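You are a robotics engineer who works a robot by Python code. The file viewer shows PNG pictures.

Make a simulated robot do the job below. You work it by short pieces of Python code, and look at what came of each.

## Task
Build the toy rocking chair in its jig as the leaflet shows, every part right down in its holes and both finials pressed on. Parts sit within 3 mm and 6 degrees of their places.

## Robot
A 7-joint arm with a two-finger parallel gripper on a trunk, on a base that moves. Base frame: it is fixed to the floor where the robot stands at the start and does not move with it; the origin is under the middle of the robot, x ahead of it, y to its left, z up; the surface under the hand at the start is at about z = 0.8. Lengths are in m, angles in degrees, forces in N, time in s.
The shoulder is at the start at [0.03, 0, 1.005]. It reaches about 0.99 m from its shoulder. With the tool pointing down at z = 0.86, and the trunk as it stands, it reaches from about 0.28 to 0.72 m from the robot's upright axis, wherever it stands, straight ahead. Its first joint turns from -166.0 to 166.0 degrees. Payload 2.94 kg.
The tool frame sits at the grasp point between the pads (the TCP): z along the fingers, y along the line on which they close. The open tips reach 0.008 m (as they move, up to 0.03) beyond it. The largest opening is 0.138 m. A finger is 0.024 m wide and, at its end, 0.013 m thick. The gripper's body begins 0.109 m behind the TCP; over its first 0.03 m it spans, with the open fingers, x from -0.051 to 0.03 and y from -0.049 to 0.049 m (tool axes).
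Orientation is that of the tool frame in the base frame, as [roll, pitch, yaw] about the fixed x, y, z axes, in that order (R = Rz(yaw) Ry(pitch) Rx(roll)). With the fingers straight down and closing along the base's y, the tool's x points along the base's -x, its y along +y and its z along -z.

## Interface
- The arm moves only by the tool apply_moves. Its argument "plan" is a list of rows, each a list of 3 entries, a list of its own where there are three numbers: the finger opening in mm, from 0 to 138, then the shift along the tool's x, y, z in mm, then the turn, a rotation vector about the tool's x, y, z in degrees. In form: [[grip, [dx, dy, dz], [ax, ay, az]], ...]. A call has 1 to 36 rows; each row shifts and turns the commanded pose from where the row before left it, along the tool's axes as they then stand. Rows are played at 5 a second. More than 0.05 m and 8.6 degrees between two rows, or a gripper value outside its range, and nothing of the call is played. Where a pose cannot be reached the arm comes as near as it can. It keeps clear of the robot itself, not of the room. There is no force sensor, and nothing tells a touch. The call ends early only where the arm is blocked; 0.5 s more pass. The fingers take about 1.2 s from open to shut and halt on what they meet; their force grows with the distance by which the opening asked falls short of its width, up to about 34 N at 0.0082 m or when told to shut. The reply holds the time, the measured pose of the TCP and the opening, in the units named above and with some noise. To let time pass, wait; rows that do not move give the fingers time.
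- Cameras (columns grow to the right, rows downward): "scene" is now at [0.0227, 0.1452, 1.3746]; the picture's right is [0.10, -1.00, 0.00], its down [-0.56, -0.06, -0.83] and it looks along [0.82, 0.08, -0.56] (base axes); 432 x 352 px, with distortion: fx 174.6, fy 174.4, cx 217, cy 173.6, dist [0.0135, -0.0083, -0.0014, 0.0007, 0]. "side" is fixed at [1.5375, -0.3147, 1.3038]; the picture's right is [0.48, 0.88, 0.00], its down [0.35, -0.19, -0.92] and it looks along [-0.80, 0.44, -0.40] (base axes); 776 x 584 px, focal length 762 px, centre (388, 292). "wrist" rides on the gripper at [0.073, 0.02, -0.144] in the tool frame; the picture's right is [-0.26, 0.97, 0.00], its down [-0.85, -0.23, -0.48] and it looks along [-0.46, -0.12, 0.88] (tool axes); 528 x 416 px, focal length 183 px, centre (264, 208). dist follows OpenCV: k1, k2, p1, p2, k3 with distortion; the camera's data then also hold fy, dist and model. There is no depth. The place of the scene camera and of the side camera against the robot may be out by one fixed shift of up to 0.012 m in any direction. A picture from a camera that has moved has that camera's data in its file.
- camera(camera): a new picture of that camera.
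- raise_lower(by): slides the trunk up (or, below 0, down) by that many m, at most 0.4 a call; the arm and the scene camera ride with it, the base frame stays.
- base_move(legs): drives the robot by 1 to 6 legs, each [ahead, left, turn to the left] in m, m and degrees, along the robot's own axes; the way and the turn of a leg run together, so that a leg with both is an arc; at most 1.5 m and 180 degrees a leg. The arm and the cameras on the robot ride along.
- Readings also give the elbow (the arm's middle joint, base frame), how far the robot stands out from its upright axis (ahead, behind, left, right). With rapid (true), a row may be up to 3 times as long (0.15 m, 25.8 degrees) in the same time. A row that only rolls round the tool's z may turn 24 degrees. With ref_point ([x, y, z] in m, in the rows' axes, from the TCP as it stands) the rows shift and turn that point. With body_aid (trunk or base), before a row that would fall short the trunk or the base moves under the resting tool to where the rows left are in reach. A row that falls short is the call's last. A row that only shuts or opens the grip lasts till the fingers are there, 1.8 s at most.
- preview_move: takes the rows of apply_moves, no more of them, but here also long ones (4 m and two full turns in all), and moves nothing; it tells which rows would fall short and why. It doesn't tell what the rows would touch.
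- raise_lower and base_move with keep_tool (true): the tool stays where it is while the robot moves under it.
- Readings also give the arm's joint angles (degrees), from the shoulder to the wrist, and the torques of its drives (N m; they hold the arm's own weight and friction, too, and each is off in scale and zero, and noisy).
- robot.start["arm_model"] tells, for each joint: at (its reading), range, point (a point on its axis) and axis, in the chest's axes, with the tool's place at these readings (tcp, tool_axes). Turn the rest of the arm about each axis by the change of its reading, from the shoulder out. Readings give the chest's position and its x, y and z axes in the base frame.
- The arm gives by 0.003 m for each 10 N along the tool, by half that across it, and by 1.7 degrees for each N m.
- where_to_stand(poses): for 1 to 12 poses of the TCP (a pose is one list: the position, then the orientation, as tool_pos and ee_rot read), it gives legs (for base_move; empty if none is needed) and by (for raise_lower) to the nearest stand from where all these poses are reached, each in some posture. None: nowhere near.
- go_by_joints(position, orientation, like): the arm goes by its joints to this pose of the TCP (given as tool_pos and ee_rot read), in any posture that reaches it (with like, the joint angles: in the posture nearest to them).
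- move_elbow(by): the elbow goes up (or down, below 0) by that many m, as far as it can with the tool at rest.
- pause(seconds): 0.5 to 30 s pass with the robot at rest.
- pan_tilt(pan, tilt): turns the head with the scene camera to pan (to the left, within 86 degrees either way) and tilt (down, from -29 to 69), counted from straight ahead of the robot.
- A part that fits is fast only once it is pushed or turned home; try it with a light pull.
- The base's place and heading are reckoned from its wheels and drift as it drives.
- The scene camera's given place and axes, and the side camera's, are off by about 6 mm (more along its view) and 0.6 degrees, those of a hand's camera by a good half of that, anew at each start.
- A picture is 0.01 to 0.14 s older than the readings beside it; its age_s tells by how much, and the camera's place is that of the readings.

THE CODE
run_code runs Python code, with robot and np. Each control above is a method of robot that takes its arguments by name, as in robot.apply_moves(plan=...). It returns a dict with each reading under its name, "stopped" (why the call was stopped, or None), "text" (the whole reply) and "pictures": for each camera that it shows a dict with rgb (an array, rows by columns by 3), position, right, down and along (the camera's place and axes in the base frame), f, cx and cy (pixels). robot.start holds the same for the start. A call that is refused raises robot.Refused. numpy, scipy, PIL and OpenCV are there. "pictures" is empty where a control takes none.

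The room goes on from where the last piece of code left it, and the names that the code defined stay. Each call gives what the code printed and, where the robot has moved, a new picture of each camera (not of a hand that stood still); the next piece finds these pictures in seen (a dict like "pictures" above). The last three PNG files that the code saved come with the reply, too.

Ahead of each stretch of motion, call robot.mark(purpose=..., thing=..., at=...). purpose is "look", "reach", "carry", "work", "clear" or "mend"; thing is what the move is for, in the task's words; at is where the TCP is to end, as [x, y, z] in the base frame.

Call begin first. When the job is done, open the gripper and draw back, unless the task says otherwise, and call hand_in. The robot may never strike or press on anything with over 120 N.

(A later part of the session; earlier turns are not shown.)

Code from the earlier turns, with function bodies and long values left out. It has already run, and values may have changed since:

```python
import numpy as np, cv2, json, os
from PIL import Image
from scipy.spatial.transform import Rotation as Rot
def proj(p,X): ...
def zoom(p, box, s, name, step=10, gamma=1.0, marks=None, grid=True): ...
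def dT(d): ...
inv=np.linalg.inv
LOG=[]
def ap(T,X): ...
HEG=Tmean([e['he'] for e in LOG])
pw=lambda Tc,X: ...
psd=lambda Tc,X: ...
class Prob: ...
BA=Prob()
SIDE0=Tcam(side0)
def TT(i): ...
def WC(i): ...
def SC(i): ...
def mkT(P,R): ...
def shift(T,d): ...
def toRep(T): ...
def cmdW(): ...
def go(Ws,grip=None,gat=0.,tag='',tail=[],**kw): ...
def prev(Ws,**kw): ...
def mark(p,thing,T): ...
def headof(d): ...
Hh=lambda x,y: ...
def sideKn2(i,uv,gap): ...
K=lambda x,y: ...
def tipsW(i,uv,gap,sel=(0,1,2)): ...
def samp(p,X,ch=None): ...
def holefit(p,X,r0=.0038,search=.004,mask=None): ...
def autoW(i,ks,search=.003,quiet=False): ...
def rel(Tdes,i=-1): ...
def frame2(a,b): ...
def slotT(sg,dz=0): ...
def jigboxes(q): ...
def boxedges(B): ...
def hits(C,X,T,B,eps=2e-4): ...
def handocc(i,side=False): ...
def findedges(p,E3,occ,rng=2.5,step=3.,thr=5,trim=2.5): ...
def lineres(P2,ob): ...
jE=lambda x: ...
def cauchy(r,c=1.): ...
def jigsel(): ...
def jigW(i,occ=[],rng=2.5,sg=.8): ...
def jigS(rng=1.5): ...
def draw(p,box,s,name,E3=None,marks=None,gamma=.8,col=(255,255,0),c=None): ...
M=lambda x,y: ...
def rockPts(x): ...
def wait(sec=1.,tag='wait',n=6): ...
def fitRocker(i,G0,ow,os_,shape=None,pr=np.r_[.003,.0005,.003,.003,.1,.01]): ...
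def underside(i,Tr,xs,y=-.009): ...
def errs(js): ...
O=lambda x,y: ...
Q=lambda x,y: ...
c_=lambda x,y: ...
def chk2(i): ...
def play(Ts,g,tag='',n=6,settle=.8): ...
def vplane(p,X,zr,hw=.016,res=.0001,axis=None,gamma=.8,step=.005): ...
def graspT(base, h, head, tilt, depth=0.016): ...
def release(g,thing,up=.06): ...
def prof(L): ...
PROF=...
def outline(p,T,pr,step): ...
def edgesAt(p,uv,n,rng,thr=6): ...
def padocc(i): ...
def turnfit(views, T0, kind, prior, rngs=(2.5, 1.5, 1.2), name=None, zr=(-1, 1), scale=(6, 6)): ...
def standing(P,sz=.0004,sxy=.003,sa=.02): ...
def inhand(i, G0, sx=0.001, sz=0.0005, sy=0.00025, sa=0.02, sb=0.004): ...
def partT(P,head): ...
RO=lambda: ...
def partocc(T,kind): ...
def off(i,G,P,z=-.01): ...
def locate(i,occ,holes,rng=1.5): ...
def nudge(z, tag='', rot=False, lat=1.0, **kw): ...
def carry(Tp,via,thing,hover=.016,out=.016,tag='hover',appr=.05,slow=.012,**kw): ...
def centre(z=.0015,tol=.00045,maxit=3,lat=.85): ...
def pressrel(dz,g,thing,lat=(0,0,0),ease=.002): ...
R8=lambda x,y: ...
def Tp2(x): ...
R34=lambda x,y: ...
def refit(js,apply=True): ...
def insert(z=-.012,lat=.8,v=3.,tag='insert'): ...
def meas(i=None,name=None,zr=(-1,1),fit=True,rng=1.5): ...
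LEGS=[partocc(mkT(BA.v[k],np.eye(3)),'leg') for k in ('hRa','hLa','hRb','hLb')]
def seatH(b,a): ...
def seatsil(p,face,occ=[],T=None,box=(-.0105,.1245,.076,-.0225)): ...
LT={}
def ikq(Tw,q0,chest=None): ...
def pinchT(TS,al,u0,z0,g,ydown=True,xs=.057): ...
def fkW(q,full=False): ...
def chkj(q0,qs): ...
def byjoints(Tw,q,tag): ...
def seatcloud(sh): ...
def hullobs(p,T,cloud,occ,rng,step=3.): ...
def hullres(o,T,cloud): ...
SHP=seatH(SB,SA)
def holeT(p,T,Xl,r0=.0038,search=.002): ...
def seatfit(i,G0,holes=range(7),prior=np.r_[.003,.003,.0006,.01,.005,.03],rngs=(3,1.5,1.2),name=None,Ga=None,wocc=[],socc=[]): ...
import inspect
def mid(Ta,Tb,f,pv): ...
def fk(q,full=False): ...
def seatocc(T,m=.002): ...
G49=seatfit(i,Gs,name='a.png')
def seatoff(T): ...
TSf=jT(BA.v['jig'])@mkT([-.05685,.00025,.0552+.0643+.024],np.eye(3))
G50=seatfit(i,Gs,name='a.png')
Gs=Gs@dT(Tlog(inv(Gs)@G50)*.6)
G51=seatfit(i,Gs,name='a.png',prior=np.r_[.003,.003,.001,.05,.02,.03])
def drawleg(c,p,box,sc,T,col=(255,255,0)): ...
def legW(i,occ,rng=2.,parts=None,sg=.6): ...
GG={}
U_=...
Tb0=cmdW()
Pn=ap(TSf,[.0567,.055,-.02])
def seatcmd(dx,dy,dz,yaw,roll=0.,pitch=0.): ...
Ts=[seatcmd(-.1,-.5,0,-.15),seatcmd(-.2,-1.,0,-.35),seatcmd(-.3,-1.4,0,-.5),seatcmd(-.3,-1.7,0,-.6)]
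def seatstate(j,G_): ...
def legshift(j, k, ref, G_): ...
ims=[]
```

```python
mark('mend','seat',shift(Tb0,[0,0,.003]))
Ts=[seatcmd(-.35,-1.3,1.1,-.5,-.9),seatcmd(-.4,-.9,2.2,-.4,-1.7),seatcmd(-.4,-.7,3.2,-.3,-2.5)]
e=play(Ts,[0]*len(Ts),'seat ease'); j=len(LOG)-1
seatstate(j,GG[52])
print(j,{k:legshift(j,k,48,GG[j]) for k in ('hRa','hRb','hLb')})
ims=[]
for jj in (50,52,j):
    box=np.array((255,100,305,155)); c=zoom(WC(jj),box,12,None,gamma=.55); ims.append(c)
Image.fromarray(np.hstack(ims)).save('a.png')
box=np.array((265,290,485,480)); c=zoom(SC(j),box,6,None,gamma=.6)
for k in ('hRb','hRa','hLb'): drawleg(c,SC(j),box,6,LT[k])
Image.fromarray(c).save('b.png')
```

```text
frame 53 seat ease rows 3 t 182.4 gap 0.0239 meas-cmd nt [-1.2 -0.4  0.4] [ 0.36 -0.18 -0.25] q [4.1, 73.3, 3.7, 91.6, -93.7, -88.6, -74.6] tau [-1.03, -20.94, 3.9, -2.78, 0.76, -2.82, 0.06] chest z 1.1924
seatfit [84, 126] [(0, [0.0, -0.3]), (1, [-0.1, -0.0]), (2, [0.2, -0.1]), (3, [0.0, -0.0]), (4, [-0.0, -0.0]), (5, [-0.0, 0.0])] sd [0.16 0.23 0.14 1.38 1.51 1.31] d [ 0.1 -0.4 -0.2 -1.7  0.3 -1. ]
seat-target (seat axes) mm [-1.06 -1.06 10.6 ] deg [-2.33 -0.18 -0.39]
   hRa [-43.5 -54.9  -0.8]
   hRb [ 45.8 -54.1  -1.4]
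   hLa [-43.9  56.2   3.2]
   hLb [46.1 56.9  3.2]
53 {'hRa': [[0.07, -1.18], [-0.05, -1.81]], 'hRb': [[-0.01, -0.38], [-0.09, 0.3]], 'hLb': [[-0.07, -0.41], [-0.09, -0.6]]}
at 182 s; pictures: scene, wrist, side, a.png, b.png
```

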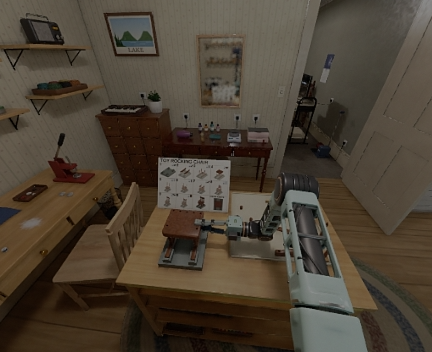

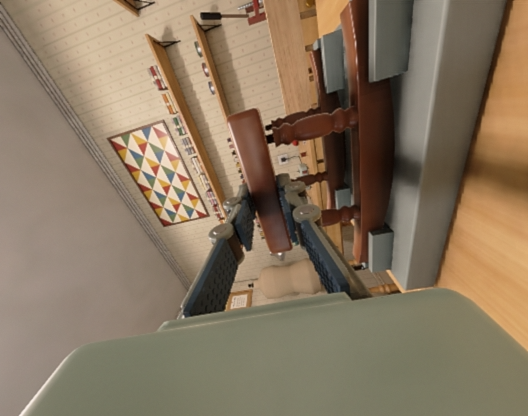

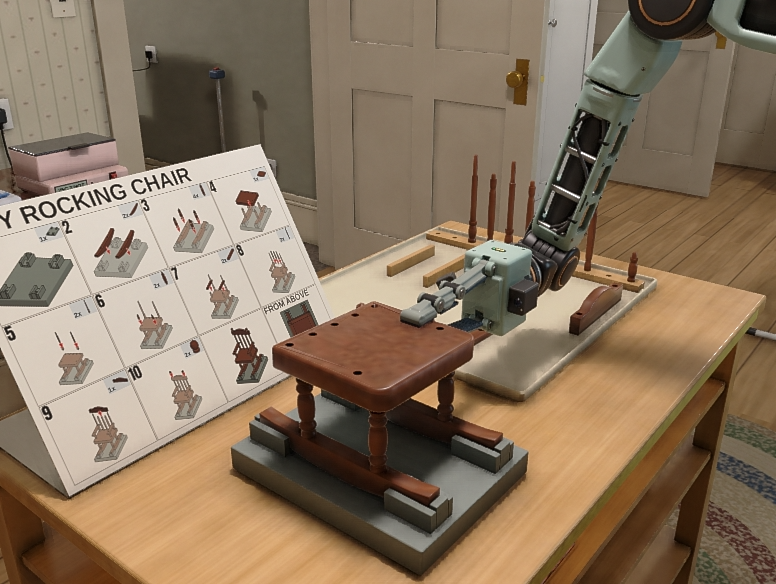

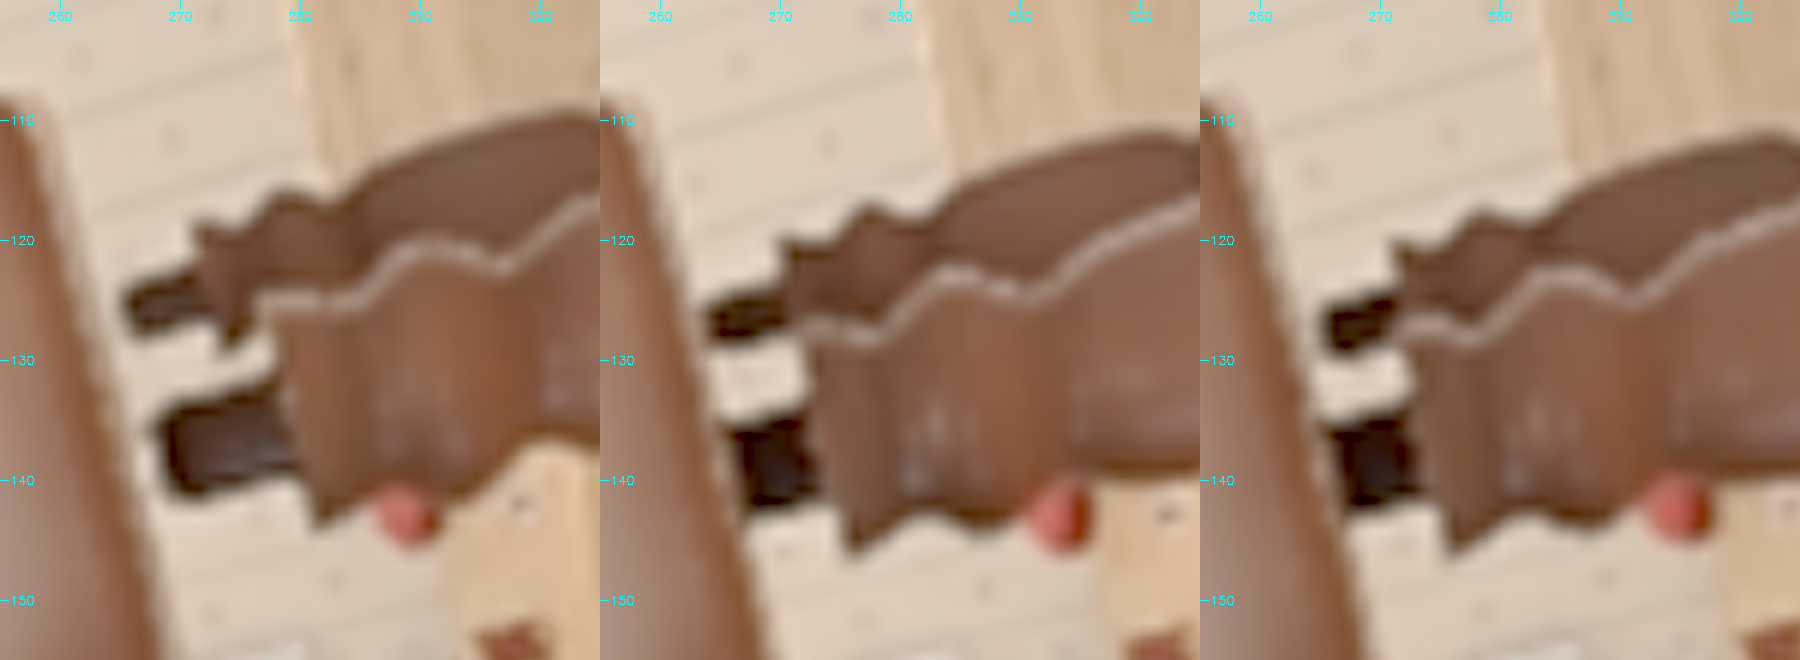

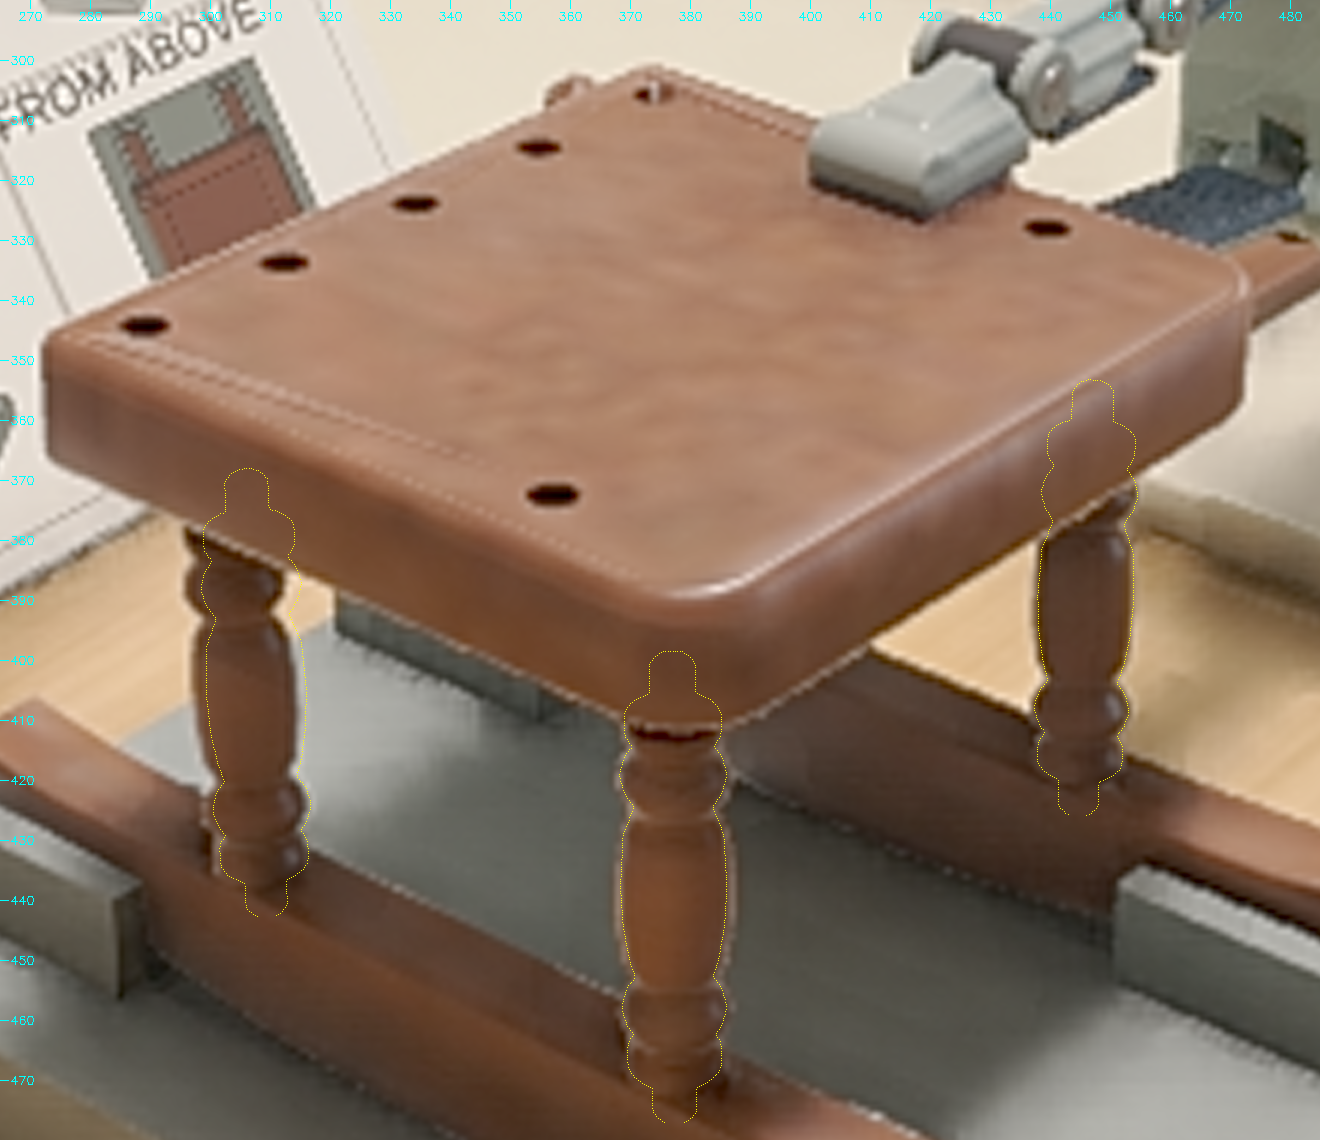

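```python
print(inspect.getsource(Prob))
j=53
box=np.array((255,100,345,160)); c=zoom(WC(j),box,16,None,gamma=.55)
for k in ('hRa','hLa'): drawleg(c,WC(j),box,16,LT[k])
Image.fromarray(c).save('a.png')
ims=[]
for jj in (48,51,52,53):
    box=np.array((288,362,326,448)); c=zoom(SC(jj),box,11,None,gamma=.6); drawleg(c,SC(jj),box,11,LT['hRa']); ims.append(c)
Image.fromarray(np.hstack(ims)).save('b.png')
```

```text
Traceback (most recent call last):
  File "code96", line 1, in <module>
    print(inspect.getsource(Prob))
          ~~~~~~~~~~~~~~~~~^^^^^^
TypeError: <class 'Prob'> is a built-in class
at 182 s; pictures: none, as the robot has not moved
```

```python
print([k for k in dir(BA) if not k.startswith('_')]); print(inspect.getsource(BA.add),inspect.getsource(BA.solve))
j=53
box=np.array((255,100,345,160)); c=zoom(WC(j),box,16,None,gamma=.55)
for k in ('hRa','hLa'): drawleg(c,WC(j),box,16,LT[k])
Image.fromarray(c).save('a.png')
ims=[]
for jj in (48,51,52,53):
    box=np.array((288,362,326,448)); c=zoom(SC(jj),box,11,None,gamma=.6); drawleg(c,SC(jj),box,11,LT['hRa']); ims.append(c)
Image.fromarray(np.hstack(ims)).save('b.png')
```

```text
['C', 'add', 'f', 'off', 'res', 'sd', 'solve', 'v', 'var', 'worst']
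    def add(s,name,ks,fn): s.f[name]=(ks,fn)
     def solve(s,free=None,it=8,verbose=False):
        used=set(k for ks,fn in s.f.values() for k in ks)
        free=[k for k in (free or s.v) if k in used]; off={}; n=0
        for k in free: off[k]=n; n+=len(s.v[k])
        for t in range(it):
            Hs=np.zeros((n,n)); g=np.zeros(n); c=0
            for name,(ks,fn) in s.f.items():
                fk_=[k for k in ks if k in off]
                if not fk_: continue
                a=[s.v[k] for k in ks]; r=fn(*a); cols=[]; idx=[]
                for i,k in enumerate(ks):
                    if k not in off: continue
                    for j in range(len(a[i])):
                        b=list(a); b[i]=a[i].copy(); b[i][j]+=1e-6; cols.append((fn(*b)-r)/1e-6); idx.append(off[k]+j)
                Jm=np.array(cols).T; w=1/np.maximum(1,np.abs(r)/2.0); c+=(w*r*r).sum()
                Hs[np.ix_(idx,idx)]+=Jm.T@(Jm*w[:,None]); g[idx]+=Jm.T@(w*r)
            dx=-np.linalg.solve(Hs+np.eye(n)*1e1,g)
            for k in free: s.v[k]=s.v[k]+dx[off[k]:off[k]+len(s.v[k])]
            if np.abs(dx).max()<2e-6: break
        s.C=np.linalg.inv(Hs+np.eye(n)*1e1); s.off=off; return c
at 182 s; pictures: a.png, b.png
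```

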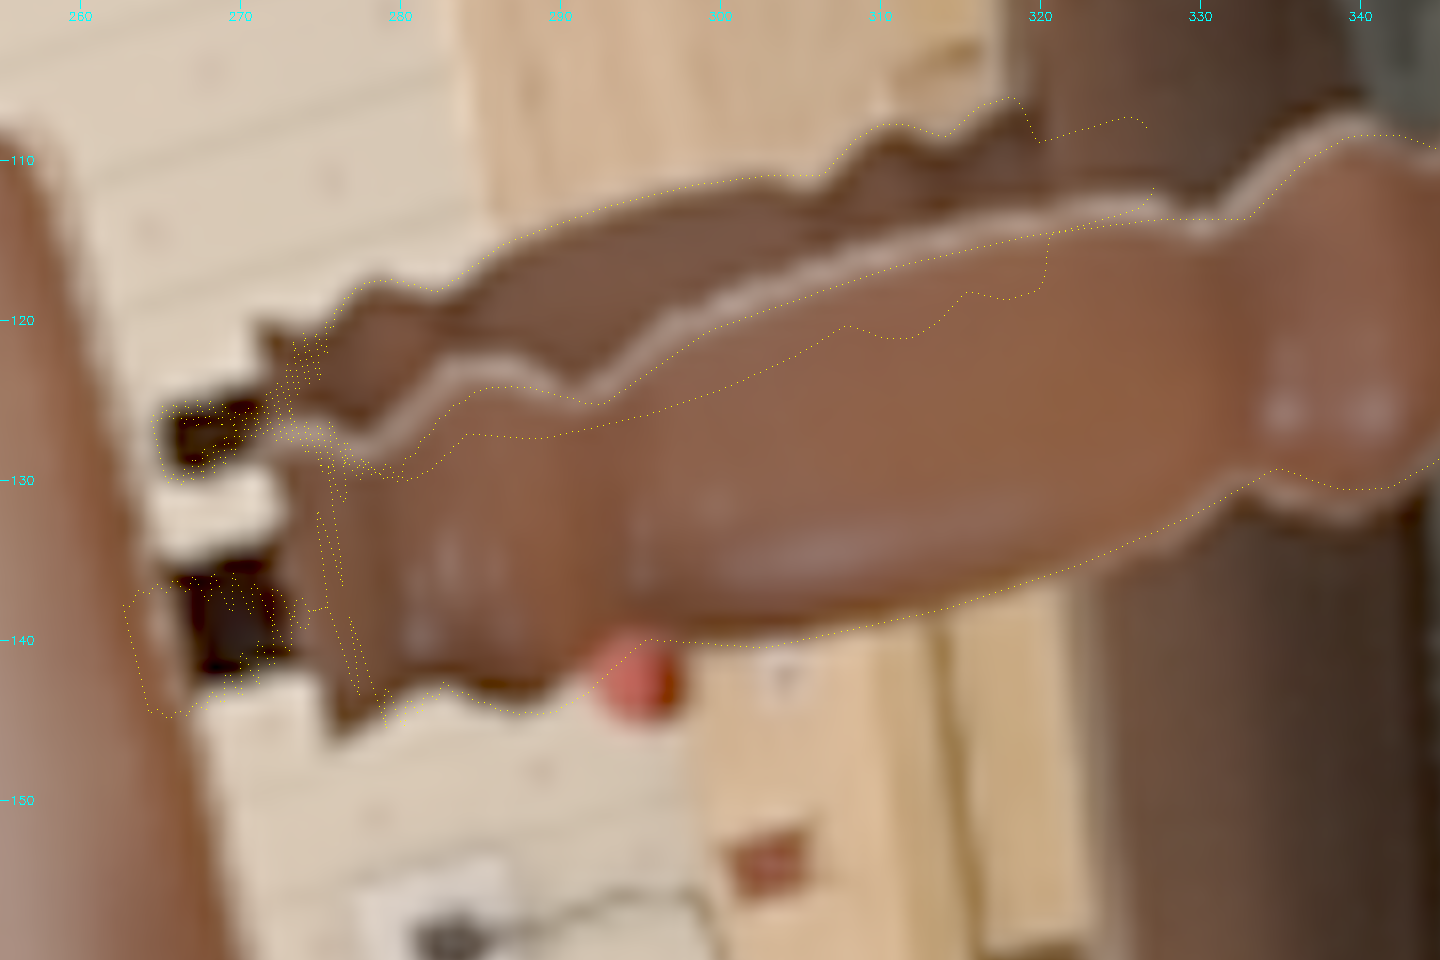

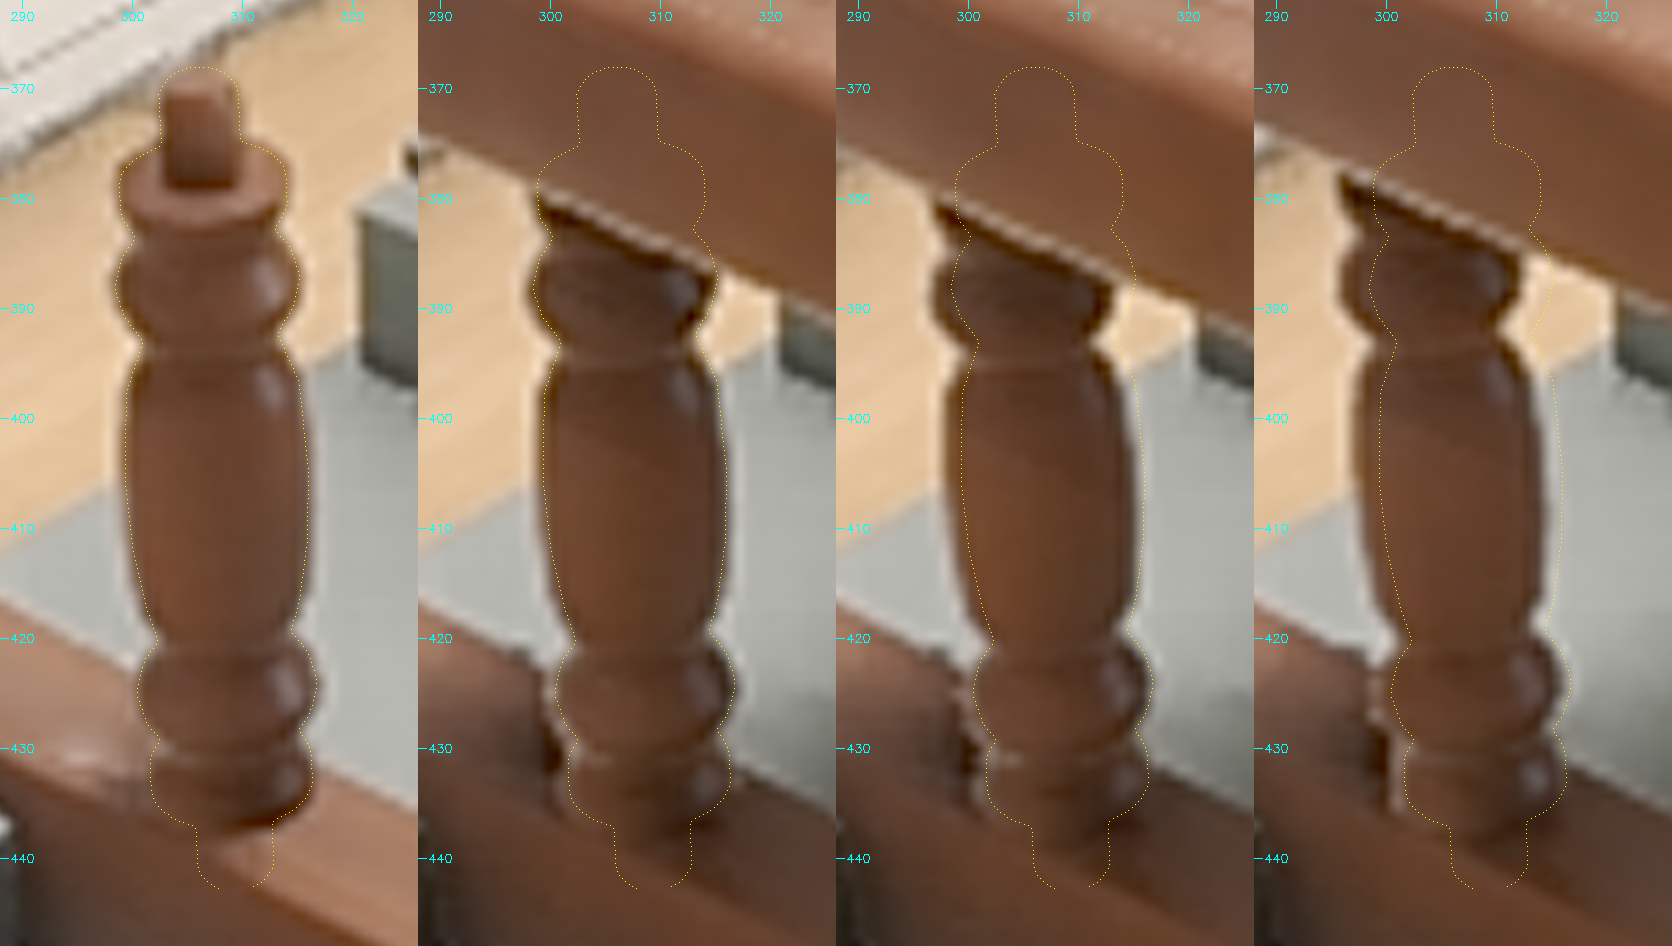

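```python
for jj in (51,52,53): BA.f.pop(('lw',jj),None)
Gm=GG[50]
def seatS(i,G_,holes=range(6),sg=.2):
    sc_=SC(i); U=[];X=[]
    for k in holes:
        h=holeT(sc_,TT(i)@G_,SHP[k],search=.003)
        if h and h['rms']<.35: U.append(h['uv']); X.append(SHP[k])
    U=np.array(U); X=ap(G_,np.array(X)); Tr=LOG[i]['T']
    BA.add(('ss',i),['side',LOG[i]['st'],'f%d'%i],lambda d,s,f:(psd(SIDE0@dT(d),ap(dT(s)@Tr@dT(f),X))-U).ravel()/sg)
for jj in (49,50,51,52,53):
    if jj>50: seatS(jj,Gm)
    locate(jj,RO()+list(LEGS)+[seatocc(TT(jj)@Gm)],[],rng=2.5); print(jj,(BA.v['f%d'%jj]*1000).round(2),len(jigW(jj,RO()+list(LEGS)+[seatocc(TT(jj)@Gm)],1.5))); seatoff(TT(jj)@Gm)
LN={}
for jj in (50,52,53):
  for k in ('hRa','hRb','hLa','hLb'):
    others=[partocc(LT[k2],'leg') for k2 in LT if k2!=k]; so=seatocc(TT(jj)@Gm,.003)
    pr=lambda T,k=k:np.r_[(T[:3,3]-LT[k][:3,3])/[.0005,.0005,.0007],(T[:2,2]-LT[k][:2,2])/.05]
    T_=turnfit([(WC(jj),[so,handocc(jj)]+RO()+others,np.eye(4)),(SC(jj),[so]+others,np.eye(4))],LT[k],'leg',pr,rngs=(3.5,2,1.2,1.2),name='a.png' if (jj==53 and k=='hRa') else None,zr=(.002,.07))
    LN[jj,k]=T_; Rj=TSf[:3,:3]
    print(jj,k,'base',((T_[:3,3]-LT[k][:3,3])@Rj*1000).round(1),'tip',((ap(T_,[0,0,.074])-ap(LT[k],[0,0,.074]))@Rj*1000).round(1),'in seat',(ap(inv(TT(jj)@Gm),ap(T_,[0,0,.074]))*1000-[56.7,0,-25.5]).round(1))
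```

```text
49 [ 1.13  1.37 -0.05  0.56  2.44  1.03] 74
seat-target (seat axes) mm [-2.38 -0.22 21.8 ] deg [-0.09  0.14 -0.62]
50 [0.33 1.51 0.13 0.25 2.   0.78] 56
seat-target (seat axes) mm [ 1.2  -0.24 13.4 ] deg [-0.1  -0.08 -0.06]
51 [ 1.3   2.06 -0.3  -0.44  1.74  0.26] 66
seat-target (seat axes) mm [ 0.5  -0.36 10.08] deg [-1.65  0.14 -0.01]
52 [ 0.62  1.42 -0.13  0.86  1.72  0.24] 63
seat-target (seat axes) mm [-0.18 -2.15  9.86] deg [-1.67  0.15 -0.45]
53 [ 0.33  1.67  0.19  0.09  1.6  -0.28] 57
seat-target (seat axes) mm [-0.9  -1.25 10.7 ] deg [-2.22 -0.13 -0.38]
turnfit n [21, 74] sd [ 0.37  0.21  0.32  6.86 11.76] bias px [-0.29  0.43]
50 hRa base [ 0.  -0.3 -0.3] tip [ 0.2  0.1 -0.3] in seat [-45.9 -55.5  -1.9]
turnfit n [21, 64] sd [ 0.37  0.29  0.39 10.54 19.33] bias px [-0.02  0.27]
50 hRb base [-0.3 -0.3 -0.2] tip [ 0.4  1.2 -0.3] in seat [ 43.7 -54.   -2.3]
turnfit n [118, 0] sd [ 0.26  0.4   0.3  33.01 19.36] bias px [0.55 0.  ]
50 hLa base [-0.1 -0.1  0.2] tip [0.3 1.3 0.2] in seat [-45.6  57.   -1.7]
turnfit n [5, 56] sd [ 0.38  0.3   0.4  18.09 28.45] bias px [0.15 0.32]
50 hLb base [-0.1 -0.1  0.1] tip [ 0.5 -1.   0. ] in seat [44.7 54.8 -1.7]
turnfit n [31, 73] sd [ 0.36  0.2   0.28  6.47 10.59] bias px [-0.12  0.45]
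52 hRa base [ 0.  -0.5 -0.3] tip [-0.9 -2.3 -0.3] in seat [-45.2 -56.2  -0.1]
turnfit n [19, 68] sd [ 0.38  0.3   0.39 10.41 19.73] bias px [-0.06  0.35]
52 hRb base [-0.5 -0.3 -0.3] tip [-0.4 -1.6 -0.3] in seat [ 44.6 -54.6  -0.1]
turnfit n [102, 0] sd [ 0.26  0.43  0.19 34.86 19.87] bias px [0.54 0.  ]
52 hLa base [-0.1 -0.   0.4] tip [-0.9  1.6  0.4] in seat [-45.8  58.9   3.5]
turnfit n [0, 50] sd [ 0.41  0.3   0.48 20.63 33.07] bias px [-0.    0.36]
52 hLb base [-0.2 -0.1  0. ] tip [-0.6 -1.4  0. ] in seat [44.6 56.6  3.5]
turnfit n [27, 73] sd [ 0.33  0.2   0.24  6.81 10.46] bias px [-0.57  0.38]
53 hRa base [-0.4 -0.7  0.3] tip [-1.5 -3.2  0.3] in seat [-45.2 -57.9  -0.7]
turnfit n [21, 67] sd [ 0.37  0.29  0.38 11.21 19.04] bias px [0.01 0.22]
53 hRb base [-0.4 -0.4 -0.2] tip [ 1.3  0.6 -0.2] in seat [ 46.9 -53.3  -1.5]
turnfit n [110, 0] sd [ 0.26  0.41  0.19 33.8  19.36] bias px [0.54 0.  ]
53 hLa base [-0.3 -0.   0.3] tip [-1.6  2.1  0.2] in seat [-45.7  58.5   3.3]
turnfit n [0, 54] sd [ 0.41  0.3   0.48 19.47 31.49] bias px [0.   0.32]
53 hLb base [-0.2 -0.1  0.1] tip [-0.2 -1.6  0.1] in seat [45.7 55.4  3. ]
at 182 s; pictures: a.png
```

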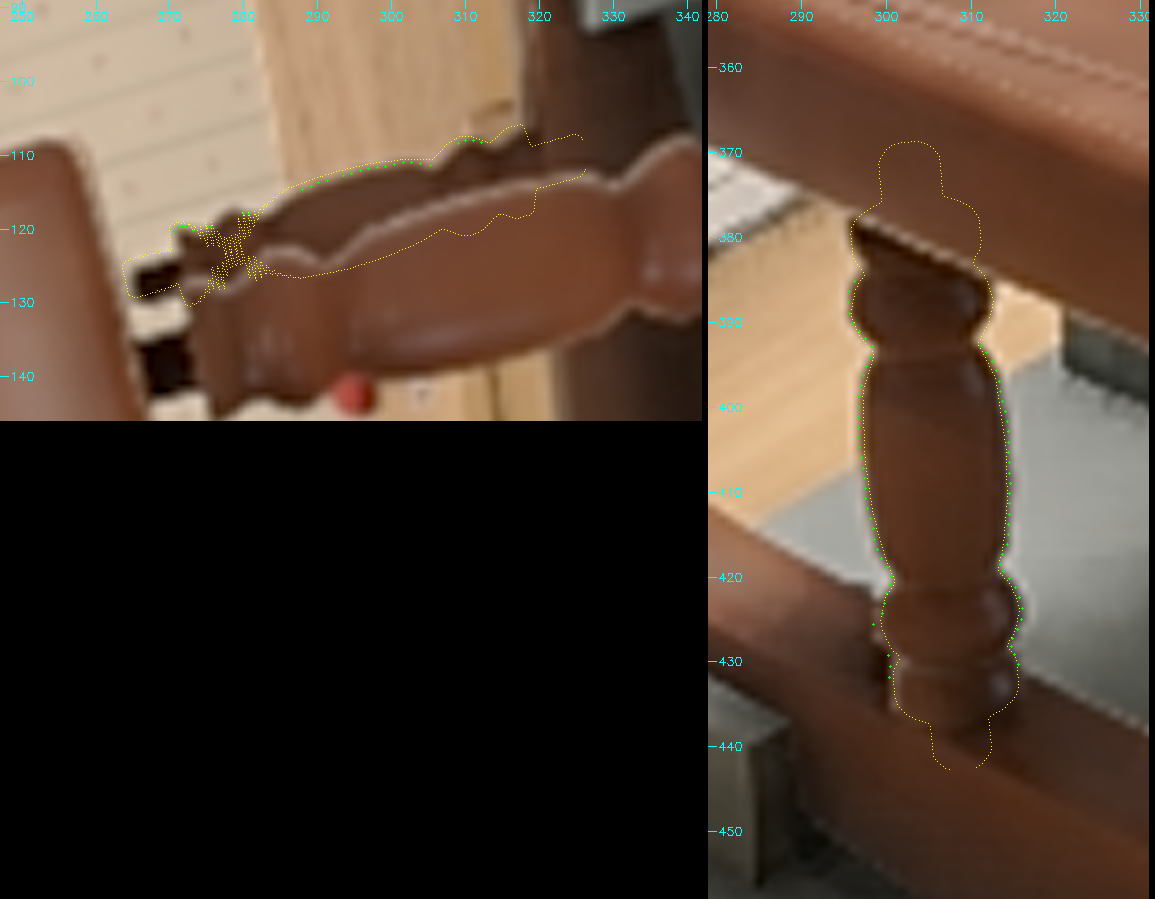

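```python
e=wait(.5,'check'); j=len(LOG)-1
print({k:legshift(j,k,48,Gm) for k in ('hRa','hRb','hLb')})
ims=[]
for jj in (48,52,53,j):
    box=np.array((288,362,326,448)); c=zoom(SC(jj),box,11,None,gamma=.6); drawleg(c,SC(jj),box,11,LT['hRa']); ims.append(c)
Image.fromarray(np.hstack(ims)).save('b.png')
ims=[]
for jj in (48,52,53,j):
    box=np.array((358,394,396,480)); c=zoom(SC(jj),box,11,None,gamma=.6); drawleg(c,SC(jj),box,11,LT['hRb']); ims.append(c)
Image.fromarray(np.hstack(ims)).save('a.png')
```

```text
frame 54 check t 183.0 gap 0.0239 meas-cmd nt [-1.2 -0.4  0.3] [ 0.36 -0.18 -0.25] q [4.1, 73.3, 3.7, 91.6, -93.7, -88.6, -74.7] tau [-0.49, -21.29, 4.12, -2.71, 0.72, -2.72, 0.08]
{'hRa': [[0.07, -0.33], [-0.05, -0.18]], 'hRb': [[-0.01, -0.91], [-0.09, 0.14]], 'hLb': [[-0.07, -0.41], [-0.08, -0.6]]}
at 183 s; pictures: scene, wrist, side, b.png, a.png
```

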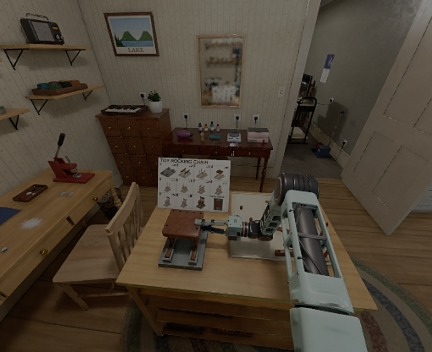

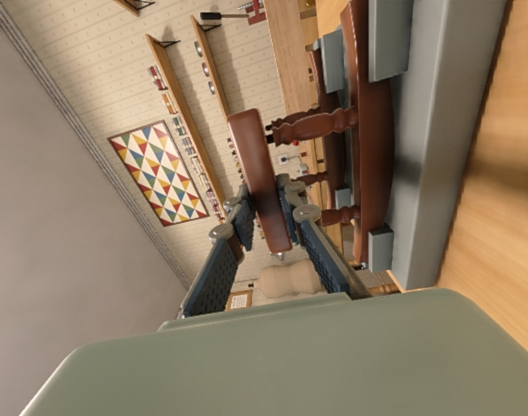

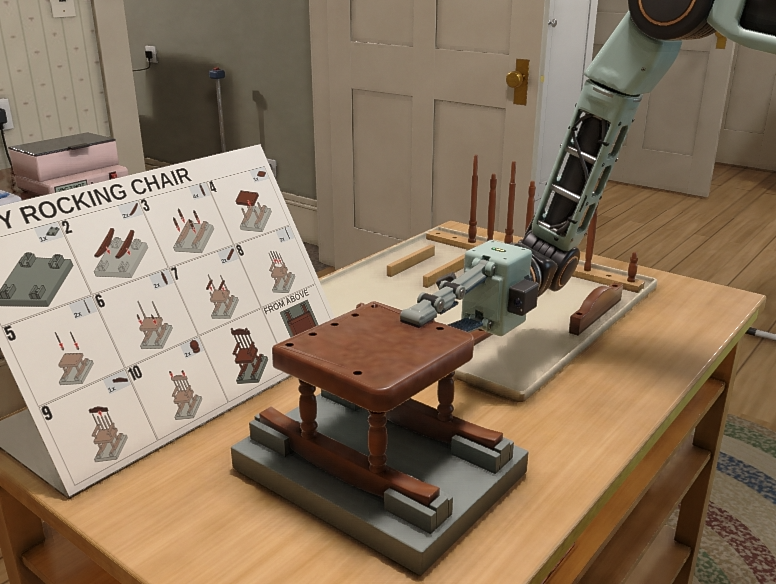

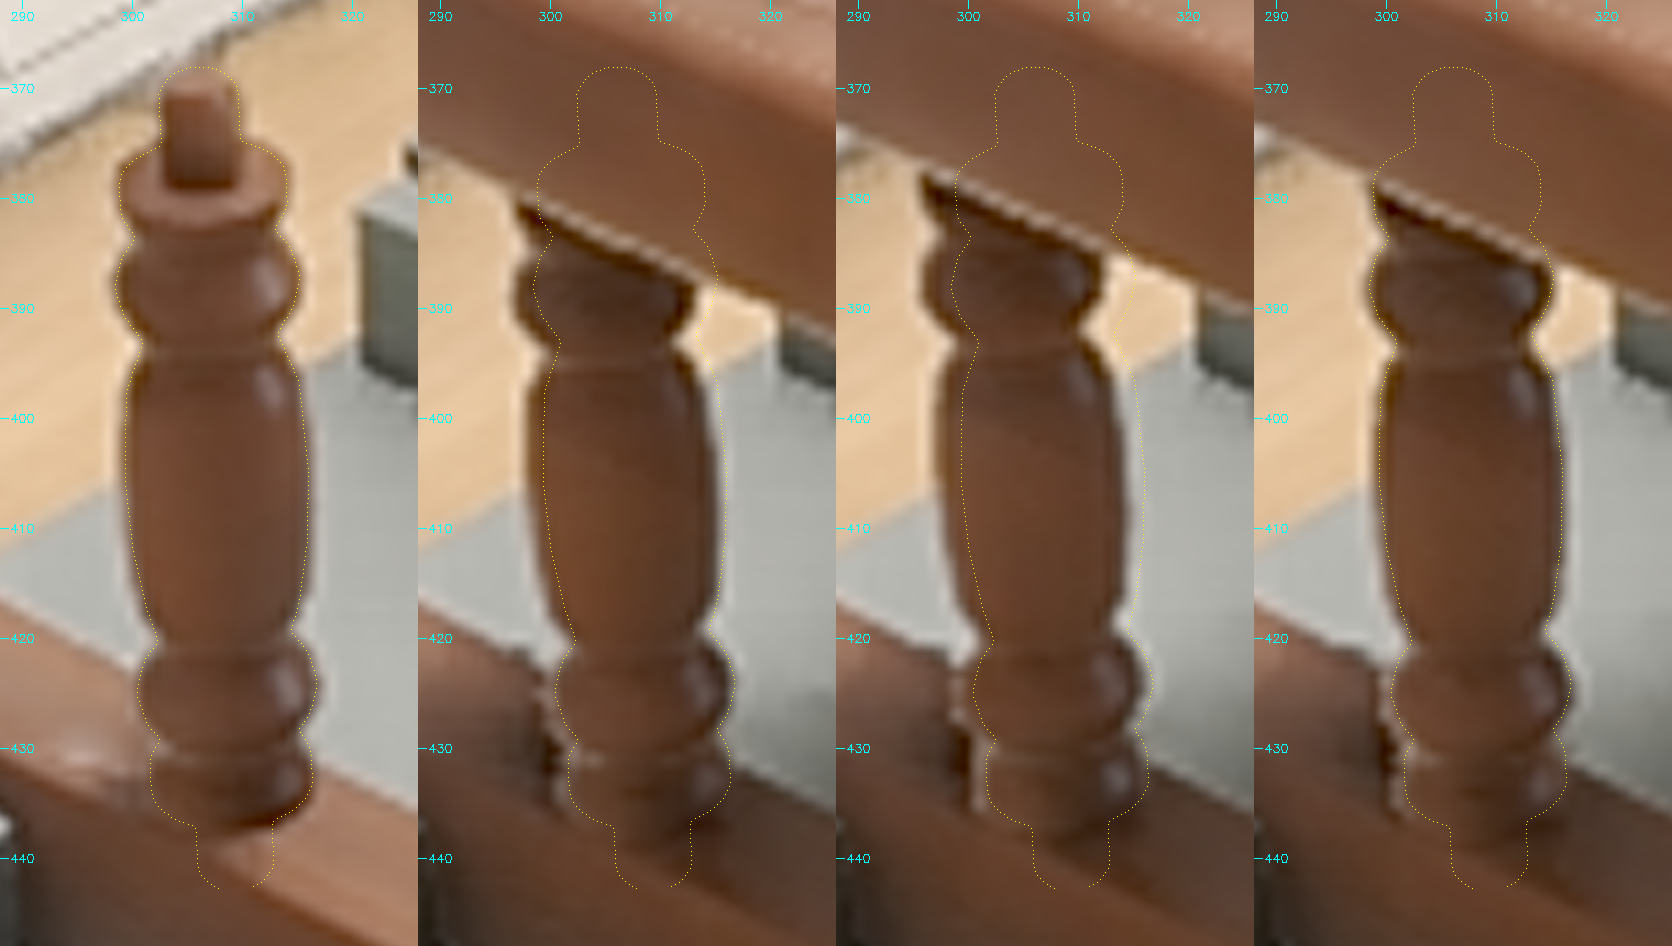

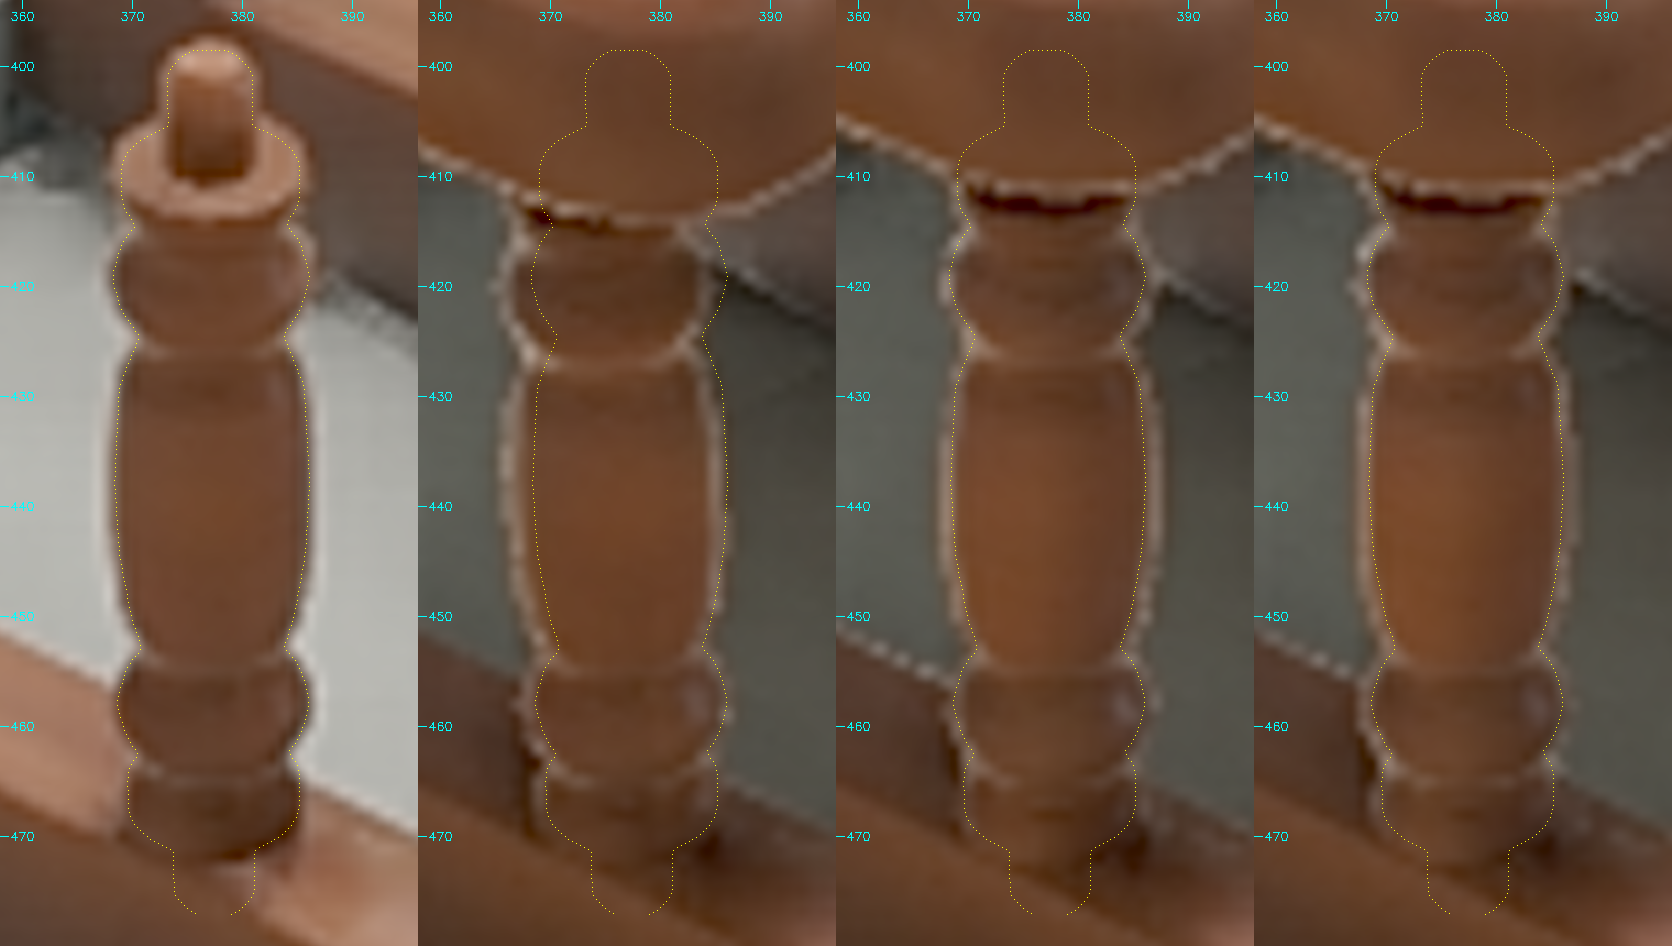

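```python
j=54; seatS(j,Gm)
for it in range(2):
    locate(j,RO()+list(LEGS)+[seatocc(TT(j)@Gm)],[],rng=2.5)
seatoff(TT(j)@Gm)
for jj in (50,54):
  Gx=seatfit(jj,Gm,Ga=Gm,prior=np.r_[.001,.001,.0006,.01,.005,.005],holes=range(6))
  for k in ('hRa','hRb','hLa','hLb'):
    others=[partocc(LT[k2],'leg') for k2 in LT if k2!=k]; so=seatocc(TT(jj)@Gm,.003)
    free=(jj==54 and k[1]=='L')
    pr=lambda T,k=k:np.r_[(T[:3,3]-LT[k][:3,3])/[.0005,.0005,.0007],(T[:2,2]-LT[k][:2,2])/(.03 if free else .002)]
    import io,contextlib
    with contextlib.redirect_stdout(io.StringIO()):
        T_=turnfit([(WC(jj),[so,handocc(jj)]+RO()+others,np.eye(4)),(SC(jj),[so]+others,np.eye(4))],LT[k],'leg',pr,rngs=(2.5,1.5,1.2),zr=(.002,.075))
    tipf=lambda T_,G_:(ap(inv(TT(jj)@G_),ap(T_,[0,0,.074]))*1000-[56.7,0,-25.5]).round(1)
    print(jj,k,'LT/Gm',tipf(LT[k],Gm),'fit/Gm',tipf(T_,Gm),'fit/Gx',tipf(T_,Gx))
ims=[]
for jj in (50,51,54):
    box=np.array((255,110,290,150)); c=zoom(WC(jj),box,18,None,gamma=.55)
    for y_ in (-.055,.055):
        a_=np.linspace(0,2*np.pi,60); ring=np.stack([.0567-.045+.0039*np.cos(a_),y_+.0039*np.sin(a_),-.0255+0*a_],-1)
        for dz_ in (0,-.006):
            for q_ in proj(WC(jj),ap(TT(jj)@Gm,ring+[0,0,dz_])): cv2.circle(c,tuple(int(v) for v in (q_-box[:2])*18),1,(0,255,0),-1)
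    ims.append(c)
Image.fromarray(np.hstack(ims)).save('a.png')
```

```text
seat-target (seat axes) mm [-0.88 -1.29 10.72] deg [-2.23 -0.13 -0.38]
seatfit [52, 130] [(0, [0.0, -0.2]), (1, [-0.1, -0.1]), (2, [-0.0, -0.0]), (3, [0.1, -0.0]), (4, [-0.0, -0.0]), (5, [0.0, 0.1])] sd [0.18 0.24 0.16 1.36 1.47 1.22] d [ 0.1 -0.1  0.2  1.   1.4  0. ]
50 hRa LT/Gm [-46.1 -55.6  -1.6] fit/Gm [-46.  -55.7  -1.9] fit/Gx [-46.  -55.6  -2. ]
50 hRb LT/Gm [ 43.2 -55.2  -2. ] fit/Gm [ 43.2 -54.6  -2. ] fit/Gx [ 43.1 -54.5  -2. ]
50 hLa LT/Gm [-45.9  55.7  -1.9] fit/Gm [-45.6  55.7  -1.8] fit/Gx [-45.6  55.8  -2.1]
50 hLb LT/Gm [44.2 55.8 -1.8] fit/Gm [44.1 55.6 -1.8] fit/Gx [44.1 55.7 -2. ]
seatfit [57, 127] [(0, [0.0, -0.3]), (1, [-0.1, -0.1]), (2, [0.1, -0.1]), (3, [0.0, 0.0]), (4, [-0.0, 0.0]), (5, [-0.0, 0.0])] sd [0.17 0.24 0.14 1.37 1.55 1.25] d [ 0.1 -0.  -0.  -1.9 -1.9 -0.5]
54 hRa LT/Gm [-43.7 -54.7  -0.9] fit/Gm [-43.6 -55.   -1.5] fit/Gx [-43.7 -55.   -1.6]
54 hRb LT/Gm [ 45.6 -53.8  -1.4] fit/Gm [ 45.3 -53.8  -1.4] fit/Gx [ 45.2 -53.7  -1.7]
54 hLa LT/Gm [-44.1  56.5   3. ] fit/Gm [-45.4  57.3   3.2] fit/Gx [-45.5  57.3   3.3]
54 hLb LT/Gm [45.9 57.1  3. ] fit/Gm [45.3 56.   2.9] fit/Gx [45.2 56.1  2.8]
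at 183 s; pictures: a.png
```

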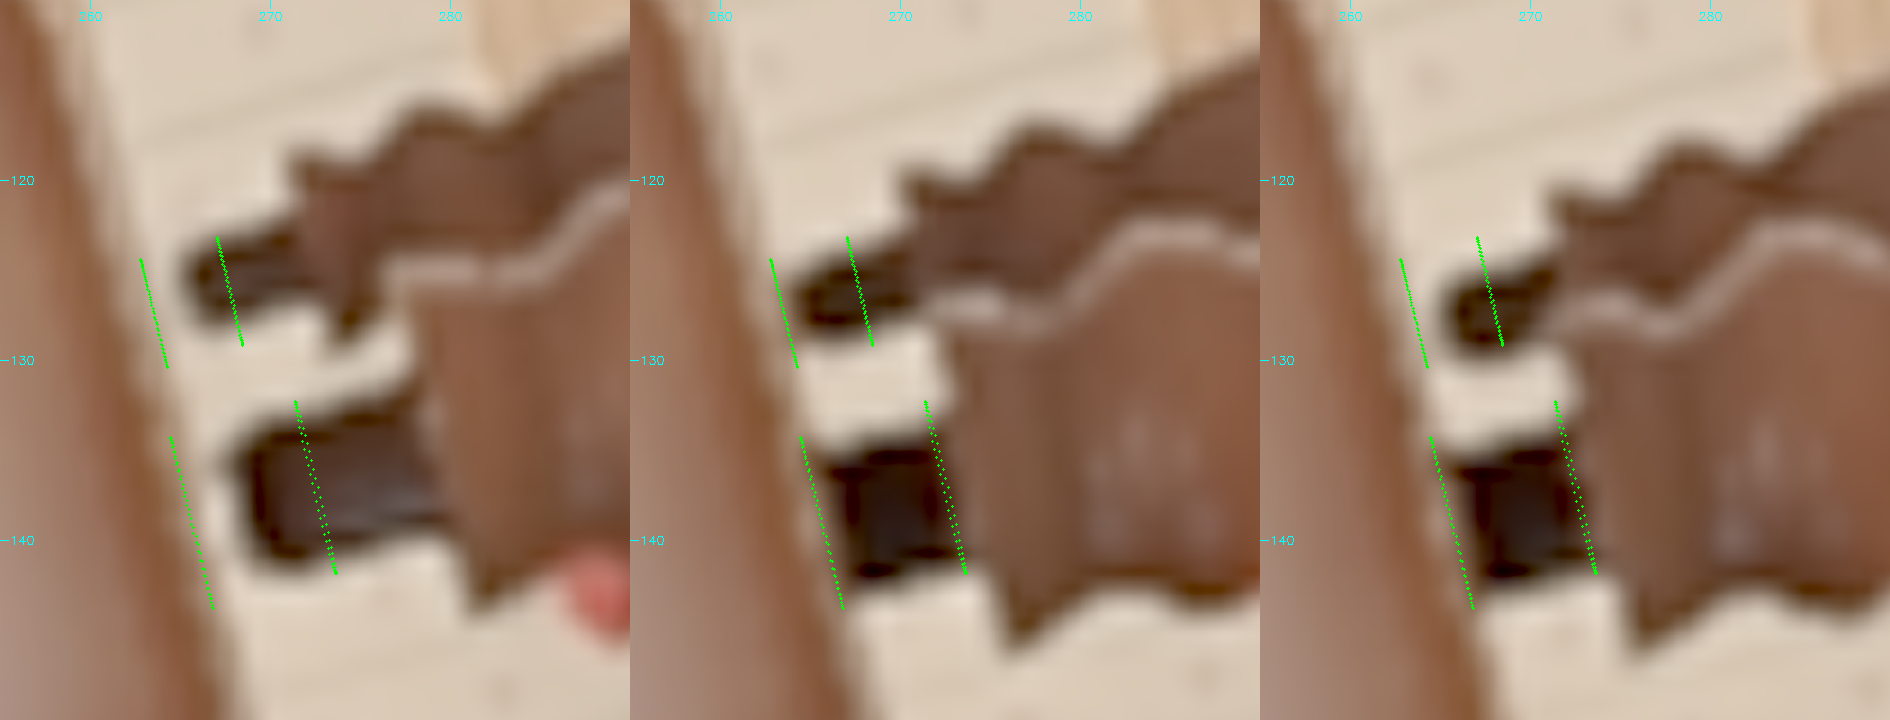

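```python
Ts=[seatcmd(-.35,-.75,3.2,-.1,-2.45),seatcmd(-.3,-.8,3.1,.08,-2.35)]
e=play(Ts,[0]*len(Ts),'seat centre'); j=len(LOG)-1
def seatchk(j,ref=(50,54)):
    seatS(j,Gm)
    for it in range(2): locate(j,RO()+list(LEGS)+[seatocc(TT(j)@Gm)],[],rng=2.5)
    seatoff(TT(j)@Gm)
    for k in LT: print('  ',k,(ap(inv(TT(j)@Gm),ap(LT[k],[0,0,.074]))*1000-[56.7,0,-25.5]).round(1))
    print({k:legshift(j,k,48,Gm) for k in ('hRa','hRb','hLb')})
    ims=[]
    for jj in tuple(ref)+(j,):
        box=np.array((255,110,290,150)); c=zoom(WC(jj),box,18,None,gamma=.55)
        for y_ in (-.055,.055):
            a_=np.linspace(0,2*np.pi,60); ring=np.stack([.0567-.045+.0039*np.cos(a_),y_+.0039*np.sin(a_),-.0255+0*a_],-1)
            for dz_ in (0,-.006):
                for q_ in proj(WC(jj),ap(TT(jj)@Gm,ring+[0,0,dz_])): cv2.circle(c,tuple(int(v) for v in (q_-box[:2])*18),1,(0,255,0),-1)
        ims.append(c)
    Image.fromarray(np.hstack(ims)).save('a.png')
seatchk(j)
```

```text
frame 55 seat centre rows 2 t 184.4 gap 0.0239 meas-cmd nt [-1.4 -0.2  0.3] [ 0.08  0.16 -0.02] q [4.0, 73.6, 3.7, 90.8, -94.2, -89.0, -74.4] tau [-0.46, -21.43, 4.31, -2.87, 0.78, -2.76, 0.01] chest z 1.1924
seat-target (seat axes) mm [-0.77 -1.42 10.84] deg [-2.37  0.18  0.22]
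   hRa [-44.4 -54.1  -1.3]
   hRb [ 45.  -54.2  -1.4]
   hLa [-43.6  57.1   2.7]
   hLb [46.4 56.7  3.2]
{'hRa': [[0.07, -0.34], [-0.05, -0.18]], 'hRb': [[-0.01, -0.9], [-0.09, -0.04]], 'hLb': [[-0.07, -0.44], [-0.09, -0.73]]}
at 184 s; pictures: scene, wrist, side, a.png
```

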